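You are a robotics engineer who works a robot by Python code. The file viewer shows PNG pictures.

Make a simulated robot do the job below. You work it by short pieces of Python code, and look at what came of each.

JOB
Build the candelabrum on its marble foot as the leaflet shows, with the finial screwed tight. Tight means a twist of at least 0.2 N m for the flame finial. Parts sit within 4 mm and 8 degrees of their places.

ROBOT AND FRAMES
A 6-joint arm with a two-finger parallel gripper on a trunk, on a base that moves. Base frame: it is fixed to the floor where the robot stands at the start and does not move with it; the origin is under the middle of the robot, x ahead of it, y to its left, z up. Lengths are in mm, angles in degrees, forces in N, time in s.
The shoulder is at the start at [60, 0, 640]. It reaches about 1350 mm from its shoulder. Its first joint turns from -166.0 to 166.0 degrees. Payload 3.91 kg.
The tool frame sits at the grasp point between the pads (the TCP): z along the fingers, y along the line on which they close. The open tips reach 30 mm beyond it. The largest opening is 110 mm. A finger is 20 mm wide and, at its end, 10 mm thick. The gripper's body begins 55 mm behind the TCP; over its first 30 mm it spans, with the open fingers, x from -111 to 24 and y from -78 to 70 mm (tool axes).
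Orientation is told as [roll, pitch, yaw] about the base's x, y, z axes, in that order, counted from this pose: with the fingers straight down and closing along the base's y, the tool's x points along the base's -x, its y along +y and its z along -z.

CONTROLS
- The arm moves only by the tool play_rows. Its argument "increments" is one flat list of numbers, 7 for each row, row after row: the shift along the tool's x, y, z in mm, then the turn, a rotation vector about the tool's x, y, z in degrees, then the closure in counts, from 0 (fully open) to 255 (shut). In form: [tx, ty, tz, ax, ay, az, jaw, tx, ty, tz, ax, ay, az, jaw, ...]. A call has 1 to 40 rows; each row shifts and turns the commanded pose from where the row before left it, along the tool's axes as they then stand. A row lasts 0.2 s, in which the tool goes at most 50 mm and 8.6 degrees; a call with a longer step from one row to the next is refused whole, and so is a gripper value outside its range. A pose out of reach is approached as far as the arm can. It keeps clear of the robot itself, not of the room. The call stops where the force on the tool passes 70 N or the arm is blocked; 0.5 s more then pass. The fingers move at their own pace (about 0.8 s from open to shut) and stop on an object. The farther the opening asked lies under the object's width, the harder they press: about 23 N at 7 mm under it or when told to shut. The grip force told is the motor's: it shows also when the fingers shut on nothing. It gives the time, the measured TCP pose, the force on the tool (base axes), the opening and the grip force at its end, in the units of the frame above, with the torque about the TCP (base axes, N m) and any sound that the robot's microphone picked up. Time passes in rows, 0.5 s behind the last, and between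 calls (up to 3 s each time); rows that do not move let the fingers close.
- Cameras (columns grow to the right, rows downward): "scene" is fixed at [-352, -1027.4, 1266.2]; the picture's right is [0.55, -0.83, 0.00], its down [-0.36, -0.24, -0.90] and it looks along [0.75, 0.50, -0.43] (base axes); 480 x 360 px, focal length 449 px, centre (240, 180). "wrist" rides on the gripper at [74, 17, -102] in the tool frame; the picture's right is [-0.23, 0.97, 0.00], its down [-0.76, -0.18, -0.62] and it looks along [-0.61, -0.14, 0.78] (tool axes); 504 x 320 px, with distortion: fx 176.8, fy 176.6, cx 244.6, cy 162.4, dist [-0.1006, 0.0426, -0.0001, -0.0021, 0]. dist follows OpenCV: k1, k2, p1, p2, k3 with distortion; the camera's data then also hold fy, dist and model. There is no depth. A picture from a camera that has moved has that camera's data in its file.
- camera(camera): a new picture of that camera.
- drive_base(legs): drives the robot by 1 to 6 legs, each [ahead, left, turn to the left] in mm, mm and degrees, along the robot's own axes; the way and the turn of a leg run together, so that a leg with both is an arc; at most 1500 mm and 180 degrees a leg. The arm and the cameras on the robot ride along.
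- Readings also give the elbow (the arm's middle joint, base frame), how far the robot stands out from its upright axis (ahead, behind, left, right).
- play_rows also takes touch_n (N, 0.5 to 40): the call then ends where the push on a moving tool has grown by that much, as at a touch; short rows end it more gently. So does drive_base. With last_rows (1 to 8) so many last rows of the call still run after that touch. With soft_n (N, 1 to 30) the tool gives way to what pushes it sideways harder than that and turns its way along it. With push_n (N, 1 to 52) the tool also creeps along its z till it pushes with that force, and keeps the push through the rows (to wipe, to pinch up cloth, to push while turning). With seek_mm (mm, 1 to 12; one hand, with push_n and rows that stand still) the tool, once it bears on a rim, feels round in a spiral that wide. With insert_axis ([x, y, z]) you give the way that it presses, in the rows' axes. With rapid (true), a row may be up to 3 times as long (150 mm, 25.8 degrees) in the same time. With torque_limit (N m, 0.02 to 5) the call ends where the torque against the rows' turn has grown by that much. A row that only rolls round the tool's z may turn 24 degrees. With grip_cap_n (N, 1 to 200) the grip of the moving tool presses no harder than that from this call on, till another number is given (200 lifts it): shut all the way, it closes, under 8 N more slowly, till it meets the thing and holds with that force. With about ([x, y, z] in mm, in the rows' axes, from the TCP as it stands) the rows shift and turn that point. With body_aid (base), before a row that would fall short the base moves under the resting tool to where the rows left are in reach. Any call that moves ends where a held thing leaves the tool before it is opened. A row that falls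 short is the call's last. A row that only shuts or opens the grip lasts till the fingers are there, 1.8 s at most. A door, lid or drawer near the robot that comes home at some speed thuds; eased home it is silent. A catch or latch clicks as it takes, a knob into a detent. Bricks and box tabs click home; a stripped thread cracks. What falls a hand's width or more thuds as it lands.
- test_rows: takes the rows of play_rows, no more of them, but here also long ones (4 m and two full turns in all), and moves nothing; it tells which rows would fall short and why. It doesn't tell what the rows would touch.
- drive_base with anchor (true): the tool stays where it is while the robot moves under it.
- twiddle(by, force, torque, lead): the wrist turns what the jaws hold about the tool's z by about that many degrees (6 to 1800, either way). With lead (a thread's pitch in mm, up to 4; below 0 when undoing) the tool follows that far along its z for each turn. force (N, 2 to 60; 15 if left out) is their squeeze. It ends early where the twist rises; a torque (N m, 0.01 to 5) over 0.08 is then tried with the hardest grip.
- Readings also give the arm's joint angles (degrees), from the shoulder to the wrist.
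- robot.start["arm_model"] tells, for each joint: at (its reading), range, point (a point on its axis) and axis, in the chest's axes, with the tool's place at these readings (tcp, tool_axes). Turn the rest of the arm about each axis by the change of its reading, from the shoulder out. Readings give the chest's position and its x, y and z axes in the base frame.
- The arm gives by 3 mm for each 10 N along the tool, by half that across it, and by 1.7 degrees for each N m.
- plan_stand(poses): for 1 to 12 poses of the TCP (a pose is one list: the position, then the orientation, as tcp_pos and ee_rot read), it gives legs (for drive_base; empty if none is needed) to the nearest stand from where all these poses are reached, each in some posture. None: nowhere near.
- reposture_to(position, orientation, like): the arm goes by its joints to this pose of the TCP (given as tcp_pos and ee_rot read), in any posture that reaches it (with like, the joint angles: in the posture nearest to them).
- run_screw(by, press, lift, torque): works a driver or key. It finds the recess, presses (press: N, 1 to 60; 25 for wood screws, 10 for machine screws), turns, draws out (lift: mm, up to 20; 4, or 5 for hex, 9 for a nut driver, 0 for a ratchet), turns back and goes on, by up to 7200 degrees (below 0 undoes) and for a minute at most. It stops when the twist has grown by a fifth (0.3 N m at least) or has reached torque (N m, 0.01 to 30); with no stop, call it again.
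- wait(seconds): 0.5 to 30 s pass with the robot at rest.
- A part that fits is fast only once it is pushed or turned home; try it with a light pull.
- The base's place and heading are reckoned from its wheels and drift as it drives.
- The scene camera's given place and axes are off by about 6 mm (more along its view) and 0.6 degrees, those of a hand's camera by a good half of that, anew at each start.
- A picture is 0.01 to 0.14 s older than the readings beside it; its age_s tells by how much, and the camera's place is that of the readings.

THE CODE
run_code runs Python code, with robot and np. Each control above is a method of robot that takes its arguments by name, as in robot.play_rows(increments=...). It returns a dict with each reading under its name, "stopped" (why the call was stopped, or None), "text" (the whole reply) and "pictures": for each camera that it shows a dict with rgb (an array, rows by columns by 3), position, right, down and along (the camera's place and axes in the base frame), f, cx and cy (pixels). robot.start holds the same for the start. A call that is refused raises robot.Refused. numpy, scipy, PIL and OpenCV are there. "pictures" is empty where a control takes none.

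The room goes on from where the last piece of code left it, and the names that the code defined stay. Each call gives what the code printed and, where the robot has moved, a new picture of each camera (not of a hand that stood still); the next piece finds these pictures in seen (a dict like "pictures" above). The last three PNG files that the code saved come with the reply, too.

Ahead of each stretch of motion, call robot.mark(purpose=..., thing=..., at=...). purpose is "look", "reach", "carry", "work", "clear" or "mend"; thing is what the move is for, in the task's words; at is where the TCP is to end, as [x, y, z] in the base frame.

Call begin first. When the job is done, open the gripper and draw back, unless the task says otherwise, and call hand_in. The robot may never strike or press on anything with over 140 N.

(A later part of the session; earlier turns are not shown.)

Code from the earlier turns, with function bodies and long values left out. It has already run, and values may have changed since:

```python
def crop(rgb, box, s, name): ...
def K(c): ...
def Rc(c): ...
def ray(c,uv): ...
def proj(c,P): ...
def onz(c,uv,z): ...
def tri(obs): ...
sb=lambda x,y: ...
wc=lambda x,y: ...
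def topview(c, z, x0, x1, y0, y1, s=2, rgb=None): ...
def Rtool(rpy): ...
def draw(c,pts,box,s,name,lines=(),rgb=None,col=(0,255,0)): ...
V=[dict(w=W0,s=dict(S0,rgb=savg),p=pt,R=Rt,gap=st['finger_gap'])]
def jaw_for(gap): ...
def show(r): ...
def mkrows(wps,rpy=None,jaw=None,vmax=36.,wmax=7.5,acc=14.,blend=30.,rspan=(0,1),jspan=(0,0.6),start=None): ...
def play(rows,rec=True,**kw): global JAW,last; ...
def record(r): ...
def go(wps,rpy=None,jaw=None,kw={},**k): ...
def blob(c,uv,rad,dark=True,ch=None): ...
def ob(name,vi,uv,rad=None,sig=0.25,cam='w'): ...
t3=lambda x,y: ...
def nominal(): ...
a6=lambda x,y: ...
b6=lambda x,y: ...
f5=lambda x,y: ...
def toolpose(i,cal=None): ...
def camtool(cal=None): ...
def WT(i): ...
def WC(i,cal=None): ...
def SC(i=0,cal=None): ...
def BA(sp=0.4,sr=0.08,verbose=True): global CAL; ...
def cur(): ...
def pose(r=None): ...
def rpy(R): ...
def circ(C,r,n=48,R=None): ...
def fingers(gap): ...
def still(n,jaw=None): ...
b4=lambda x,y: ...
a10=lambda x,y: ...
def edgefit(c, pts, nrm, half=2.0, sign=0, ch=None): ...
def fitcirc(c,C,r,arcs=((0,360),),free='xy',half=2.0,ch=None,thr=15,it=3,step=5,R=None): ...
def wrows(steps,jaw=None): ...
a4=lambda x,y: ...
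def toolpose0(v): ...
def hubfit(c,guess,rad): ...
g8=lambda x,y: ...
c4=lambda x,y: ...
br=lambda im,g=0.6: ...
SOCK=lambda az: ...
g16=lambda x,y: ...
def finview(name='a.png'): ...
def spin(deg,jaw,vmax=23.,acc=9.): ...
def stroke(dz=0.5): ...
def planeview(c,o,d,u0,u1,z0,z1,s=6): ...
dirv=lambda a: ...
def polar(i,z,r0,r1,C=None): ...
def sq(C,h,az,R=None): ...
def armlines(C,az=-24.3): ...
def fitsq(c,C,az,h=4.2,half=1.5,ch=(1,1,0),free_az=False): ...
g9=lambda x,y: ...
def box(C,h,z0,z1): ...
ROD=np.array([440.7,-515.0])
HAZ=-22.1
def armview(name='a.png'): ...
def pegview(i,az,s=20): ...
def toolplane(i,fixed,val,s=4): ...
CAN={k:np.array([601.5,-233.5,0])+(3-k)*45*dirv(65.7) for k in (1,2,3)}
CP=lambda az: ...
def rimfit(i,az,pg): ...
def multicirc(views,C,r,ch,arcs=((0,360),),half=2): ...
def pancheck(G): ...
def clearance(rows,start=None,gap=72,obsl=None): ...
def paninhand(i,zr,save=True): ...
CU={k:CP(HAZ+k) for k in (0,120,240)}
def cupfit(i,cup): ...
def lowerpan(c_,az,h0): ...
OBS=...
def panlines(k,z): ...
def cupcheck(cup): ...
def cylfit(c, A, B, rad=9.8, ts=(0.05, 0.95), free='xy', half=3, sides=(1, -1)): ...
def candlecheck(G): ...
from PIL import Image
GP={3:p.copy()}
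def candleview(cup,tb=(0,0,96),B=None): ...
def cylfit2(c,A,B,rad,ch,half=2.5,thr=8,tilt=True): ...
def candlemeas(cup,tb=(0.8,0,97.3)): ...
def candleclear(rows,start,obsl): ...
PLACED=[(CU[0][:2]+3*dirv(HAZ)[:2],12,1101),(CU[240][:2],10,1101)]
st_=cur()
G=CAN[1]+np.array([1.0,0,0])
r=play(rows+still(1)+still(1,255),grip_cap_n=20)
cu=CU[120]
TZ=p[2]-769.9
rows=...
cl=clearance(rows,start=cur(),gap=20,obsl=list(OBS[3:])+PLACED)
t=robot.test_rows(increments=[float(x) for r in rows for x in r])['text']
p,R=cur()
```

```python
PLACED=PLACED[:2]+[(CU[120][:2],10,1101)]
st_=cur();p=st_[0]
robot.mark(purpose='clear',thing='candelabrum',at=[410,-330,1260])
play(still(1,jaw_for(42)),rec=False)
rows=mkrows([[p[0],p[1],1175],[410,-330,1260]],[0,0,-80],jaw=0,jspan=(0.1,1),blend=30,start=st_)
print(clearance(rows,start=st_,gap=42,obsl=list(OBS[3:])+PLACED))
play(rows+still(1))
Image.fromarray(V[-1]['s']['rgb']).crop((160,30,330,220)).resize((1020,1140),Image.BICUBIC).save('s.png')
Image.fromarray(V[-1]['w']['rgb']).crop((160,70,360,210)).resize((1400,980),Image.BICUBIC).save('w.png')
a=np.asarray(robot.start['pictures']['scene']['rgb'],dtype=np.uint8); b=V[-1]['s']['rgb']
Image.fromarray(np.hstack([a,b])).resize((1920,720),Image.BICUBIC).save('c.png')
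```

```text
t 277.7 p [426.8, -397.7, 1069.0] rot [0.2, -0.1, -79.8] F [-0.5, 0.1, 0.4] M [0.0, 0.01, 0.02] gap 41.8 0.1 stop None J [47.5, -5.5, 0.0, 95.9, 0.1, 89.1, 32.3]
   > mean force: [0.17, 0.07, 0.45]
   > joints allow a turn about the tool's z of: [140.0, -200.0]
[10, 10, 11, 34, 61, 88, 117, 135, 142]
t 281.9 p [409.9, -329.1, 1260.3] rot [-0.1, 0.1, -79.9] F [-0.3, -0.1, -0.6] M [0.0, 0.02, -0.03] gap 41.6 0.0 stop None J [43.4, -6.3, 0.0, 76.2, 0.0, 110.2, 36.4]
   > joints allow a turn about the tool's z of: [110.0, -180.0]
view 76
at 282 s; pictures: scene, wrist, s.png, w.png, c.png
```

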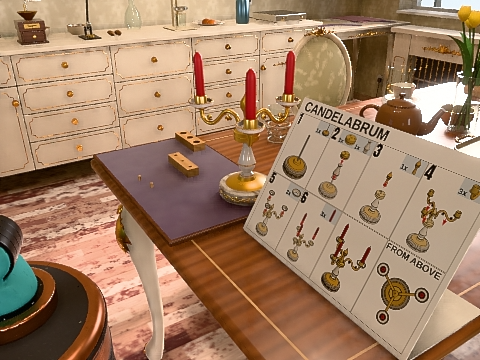

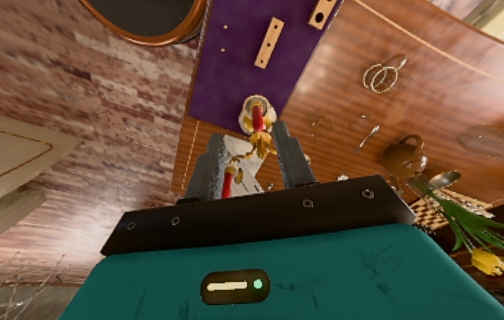

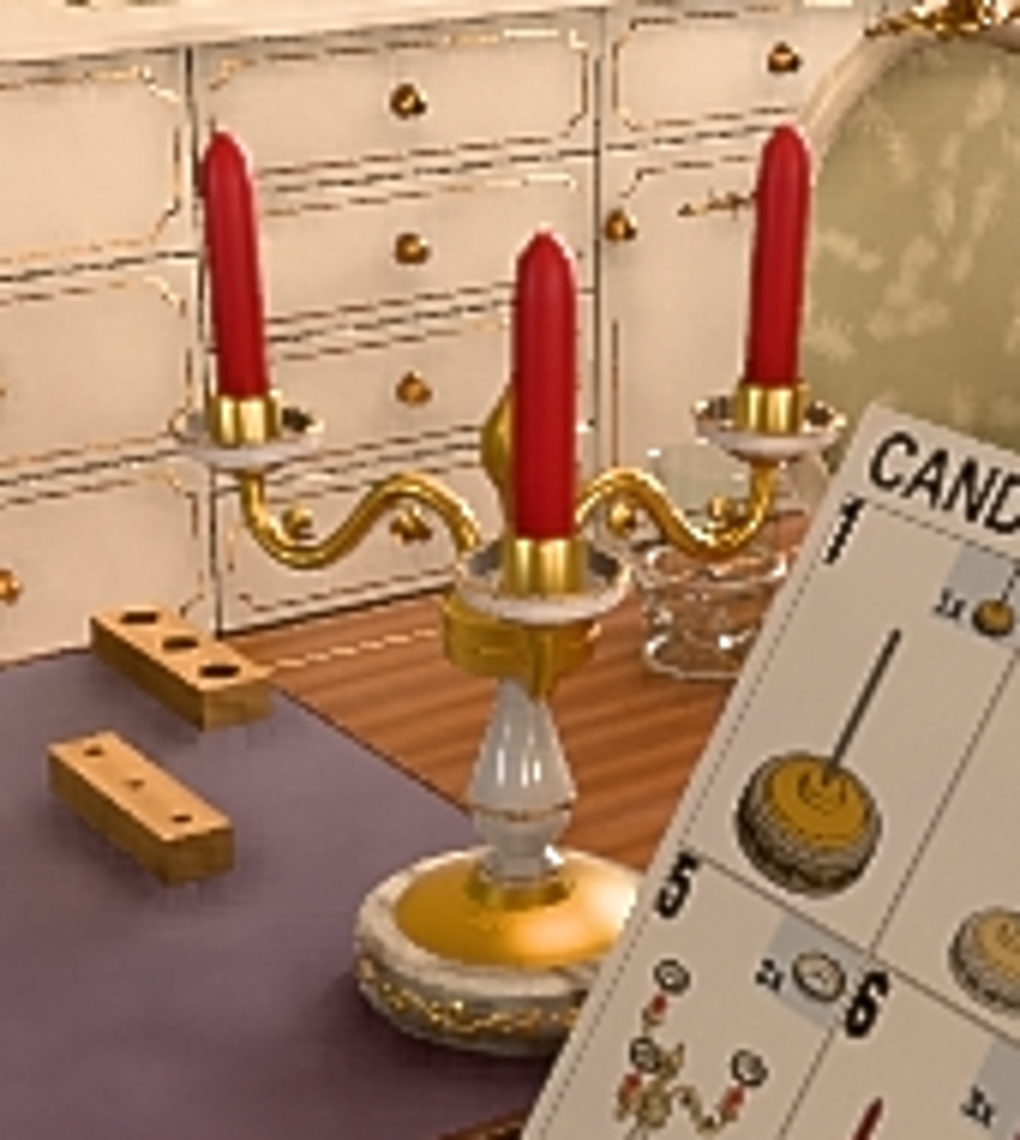

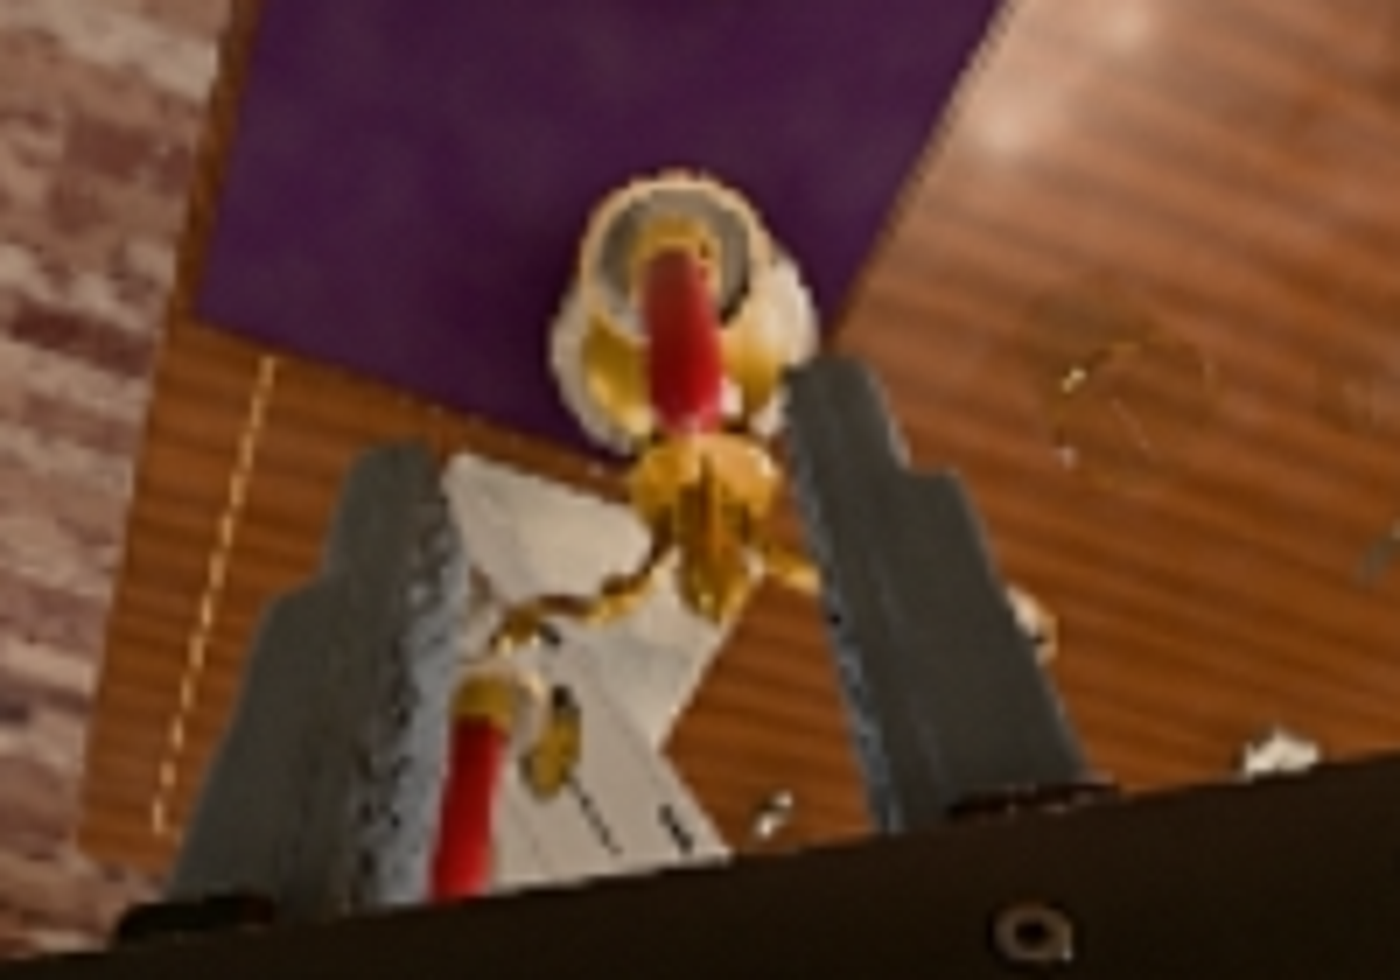

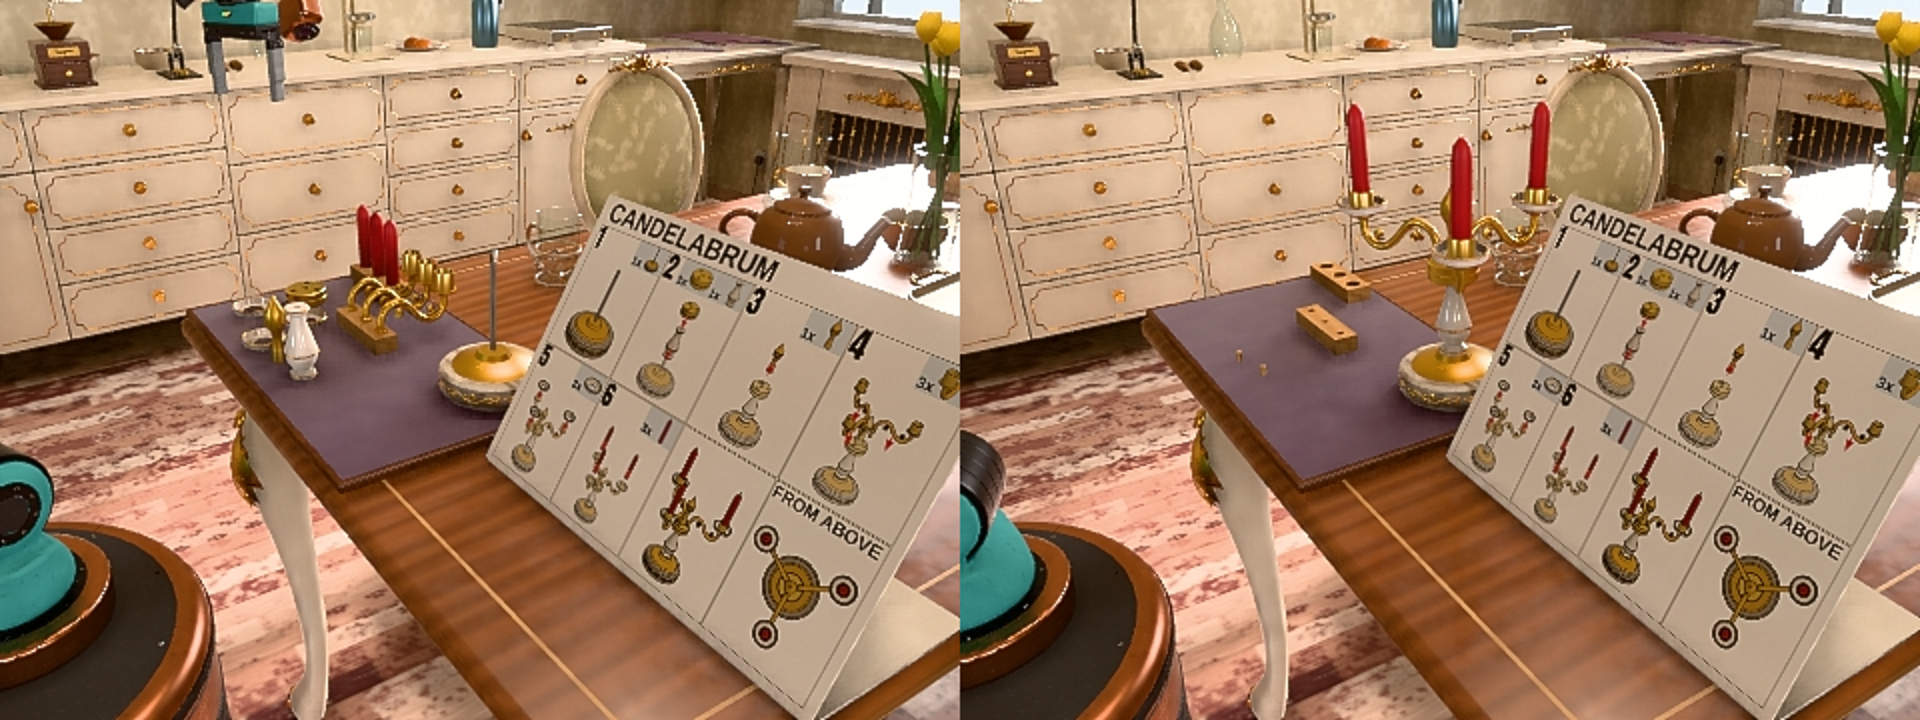

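```python
play(still(1,0))
L=[];Ls=[]
for k in (0,120,240):
    cu=CU[k]; o=np.r_[dirv(HAZ+k)[:2],0]
    A=cu+[0,0,5]+0.5*o; B=cu+[0,0,72]+3*o
    s=cylfit2(SC(-1),A,B,10,(0,1,.5)); w=cylfit2(WC(-1),A,B,10,(-.5,1.5,0.3),thr=5,half=2)
    M=np.array([s[1][:2],w[1][:2]]); a=A[:2]+np.linalg.solve(M,[s[0][0],w[0][0]]); b=B[:2]+np.linalg.solve(M,[s[0][1],w[0][1]])
    print(k,s,w,'\n  low',a,'high',b,'lean',np.degrees(np.arctan(np.linalg.norm(b-a)/67)).round(1),'radius',np.linalg.norm(a-ROD[:2]).round(1))
    at=lambda z:np.r_[a+(b-a)*(z-A[2])/67,z]
    L+=[circ(at(1075),10),circ(at(1092),3),circ(cu,13)]+panlines(k,973)
a=draw(SC(-1),[],(180,40,310,150),8,None,L); b=draw(WC(-1),[],(205,85,315,195),8,None,L)
Image.fromarray(np.hstack([a,b])).save('a.png')
```

```text
t 282.6 p [409.9, -329.1, 1260.0] rot [-0.2, 0.2, -79.9] F [0.2, 0.1, 0.3] M [0.0, 0.0, 0.01] gap 110.0 0.1 stop None J [43.4, -6.3, 0.0, 76.2, 0.0, 110.3, 36.4]
   > mean force: [0.13, -0.03, -0.26]
   > joints allow a turn about the tool's z of: [110.0, -180.0]
view 77
0 (array([ 0.17, -0.08,  9.87]), array([ 0.46, -0.89, -0.03]), 0.14, 60) (array([2.14, 1.94, 8.7 ]), array([-0.9 , -0.43,  0.03]), 0.14, 59) 
  low [ 546.63 -560.52] high [ 549.02 -561.14] lean 2.1 radius 115.3
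120 (array([-0.26, -0.78,  9.56]), array([ 0.63, -0.77,  0.03]), 0.43, 60) (array([1.28, 0.9 , 9.42]), array([-0.99, -0.11, -0.  ]), 0.26, 58) 
  low [ 426.02 -398.47] high [ 425.95 -395.09] lean 2.9 radius 117.5
240 (array([-0.63, -0.83, 10.26]), array([ 0.53, -0.84, -0.  ]), 0.56, 59) (array([ 1.13,  0.7 , 10.06]), array([-0.98,  0.21, -0.02]), 0.35, 60) 
  low [ 346.36 -584.58] high [ 344.95 -585.53] lean 1.5 radius 117.2
at 283 s; pictures: scene, wrist, a.png
```

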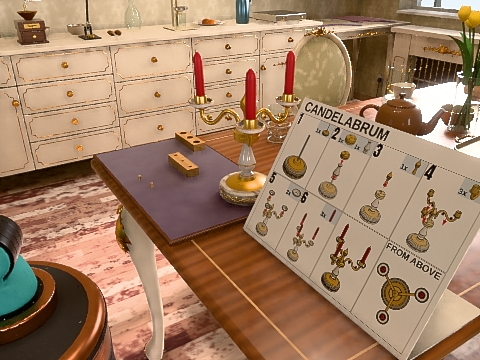

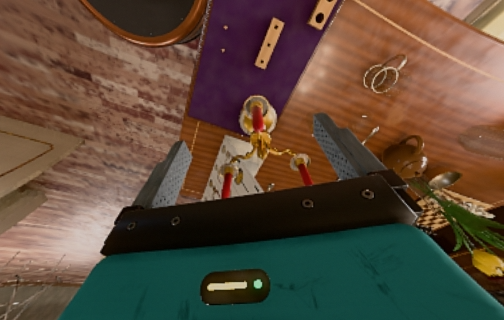

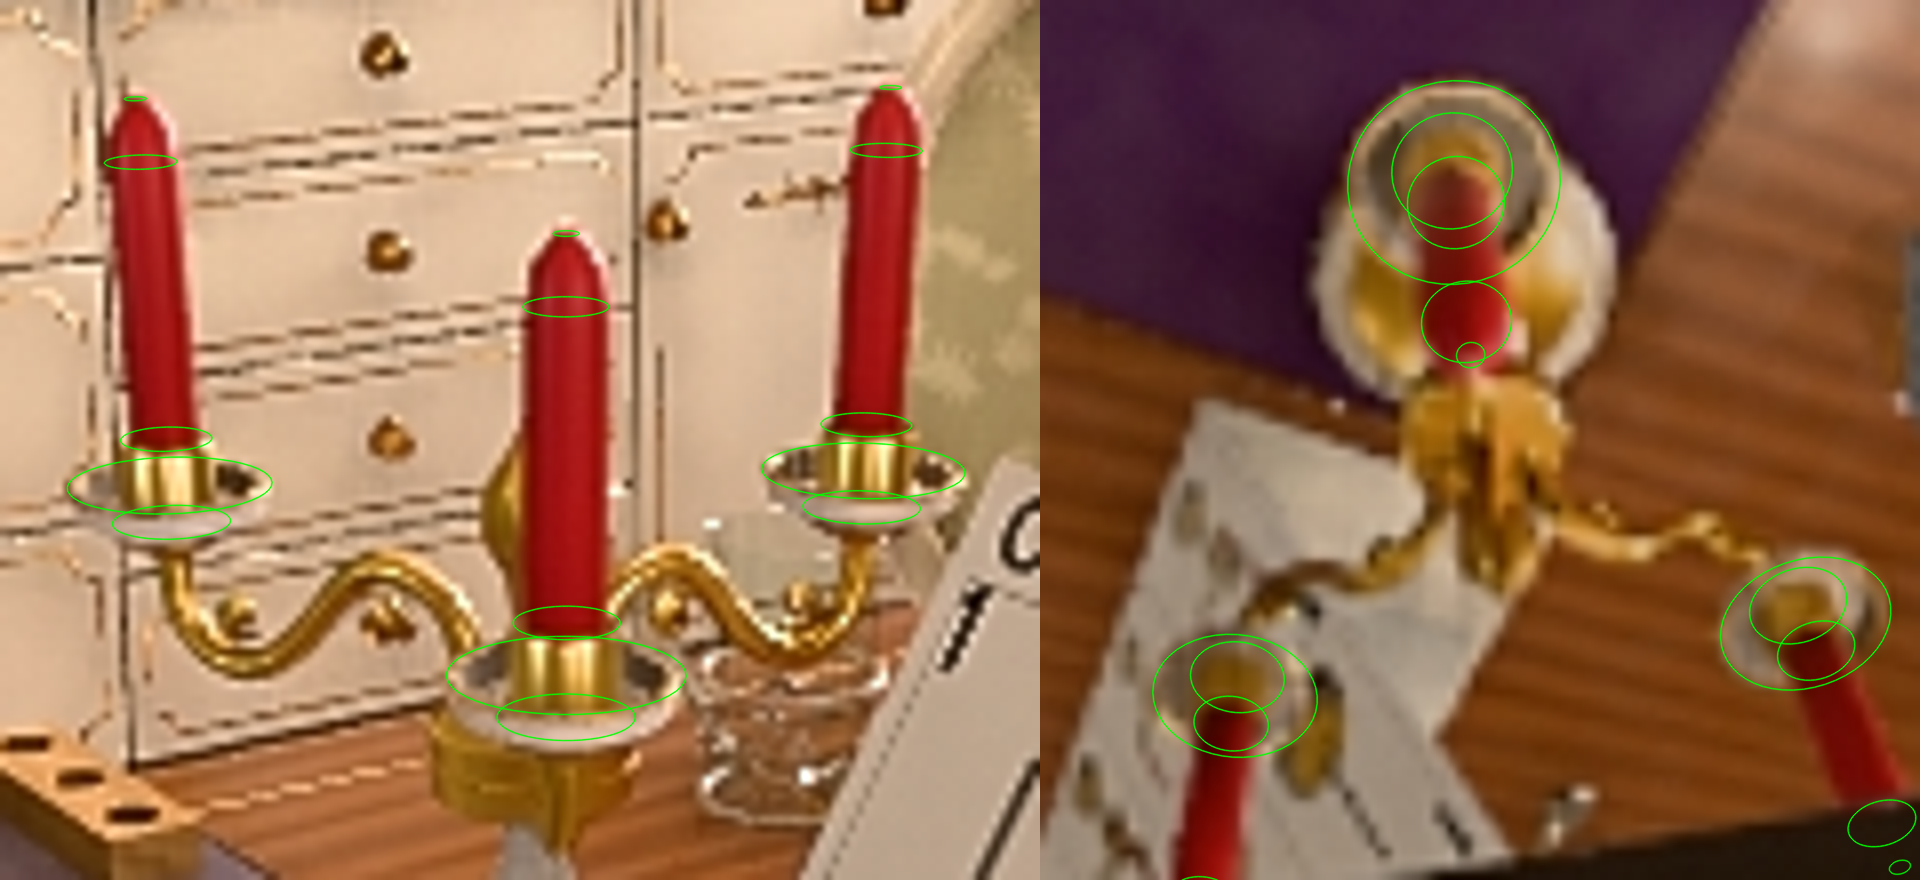

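Request:
hand_in()

```text
Handed in.
```

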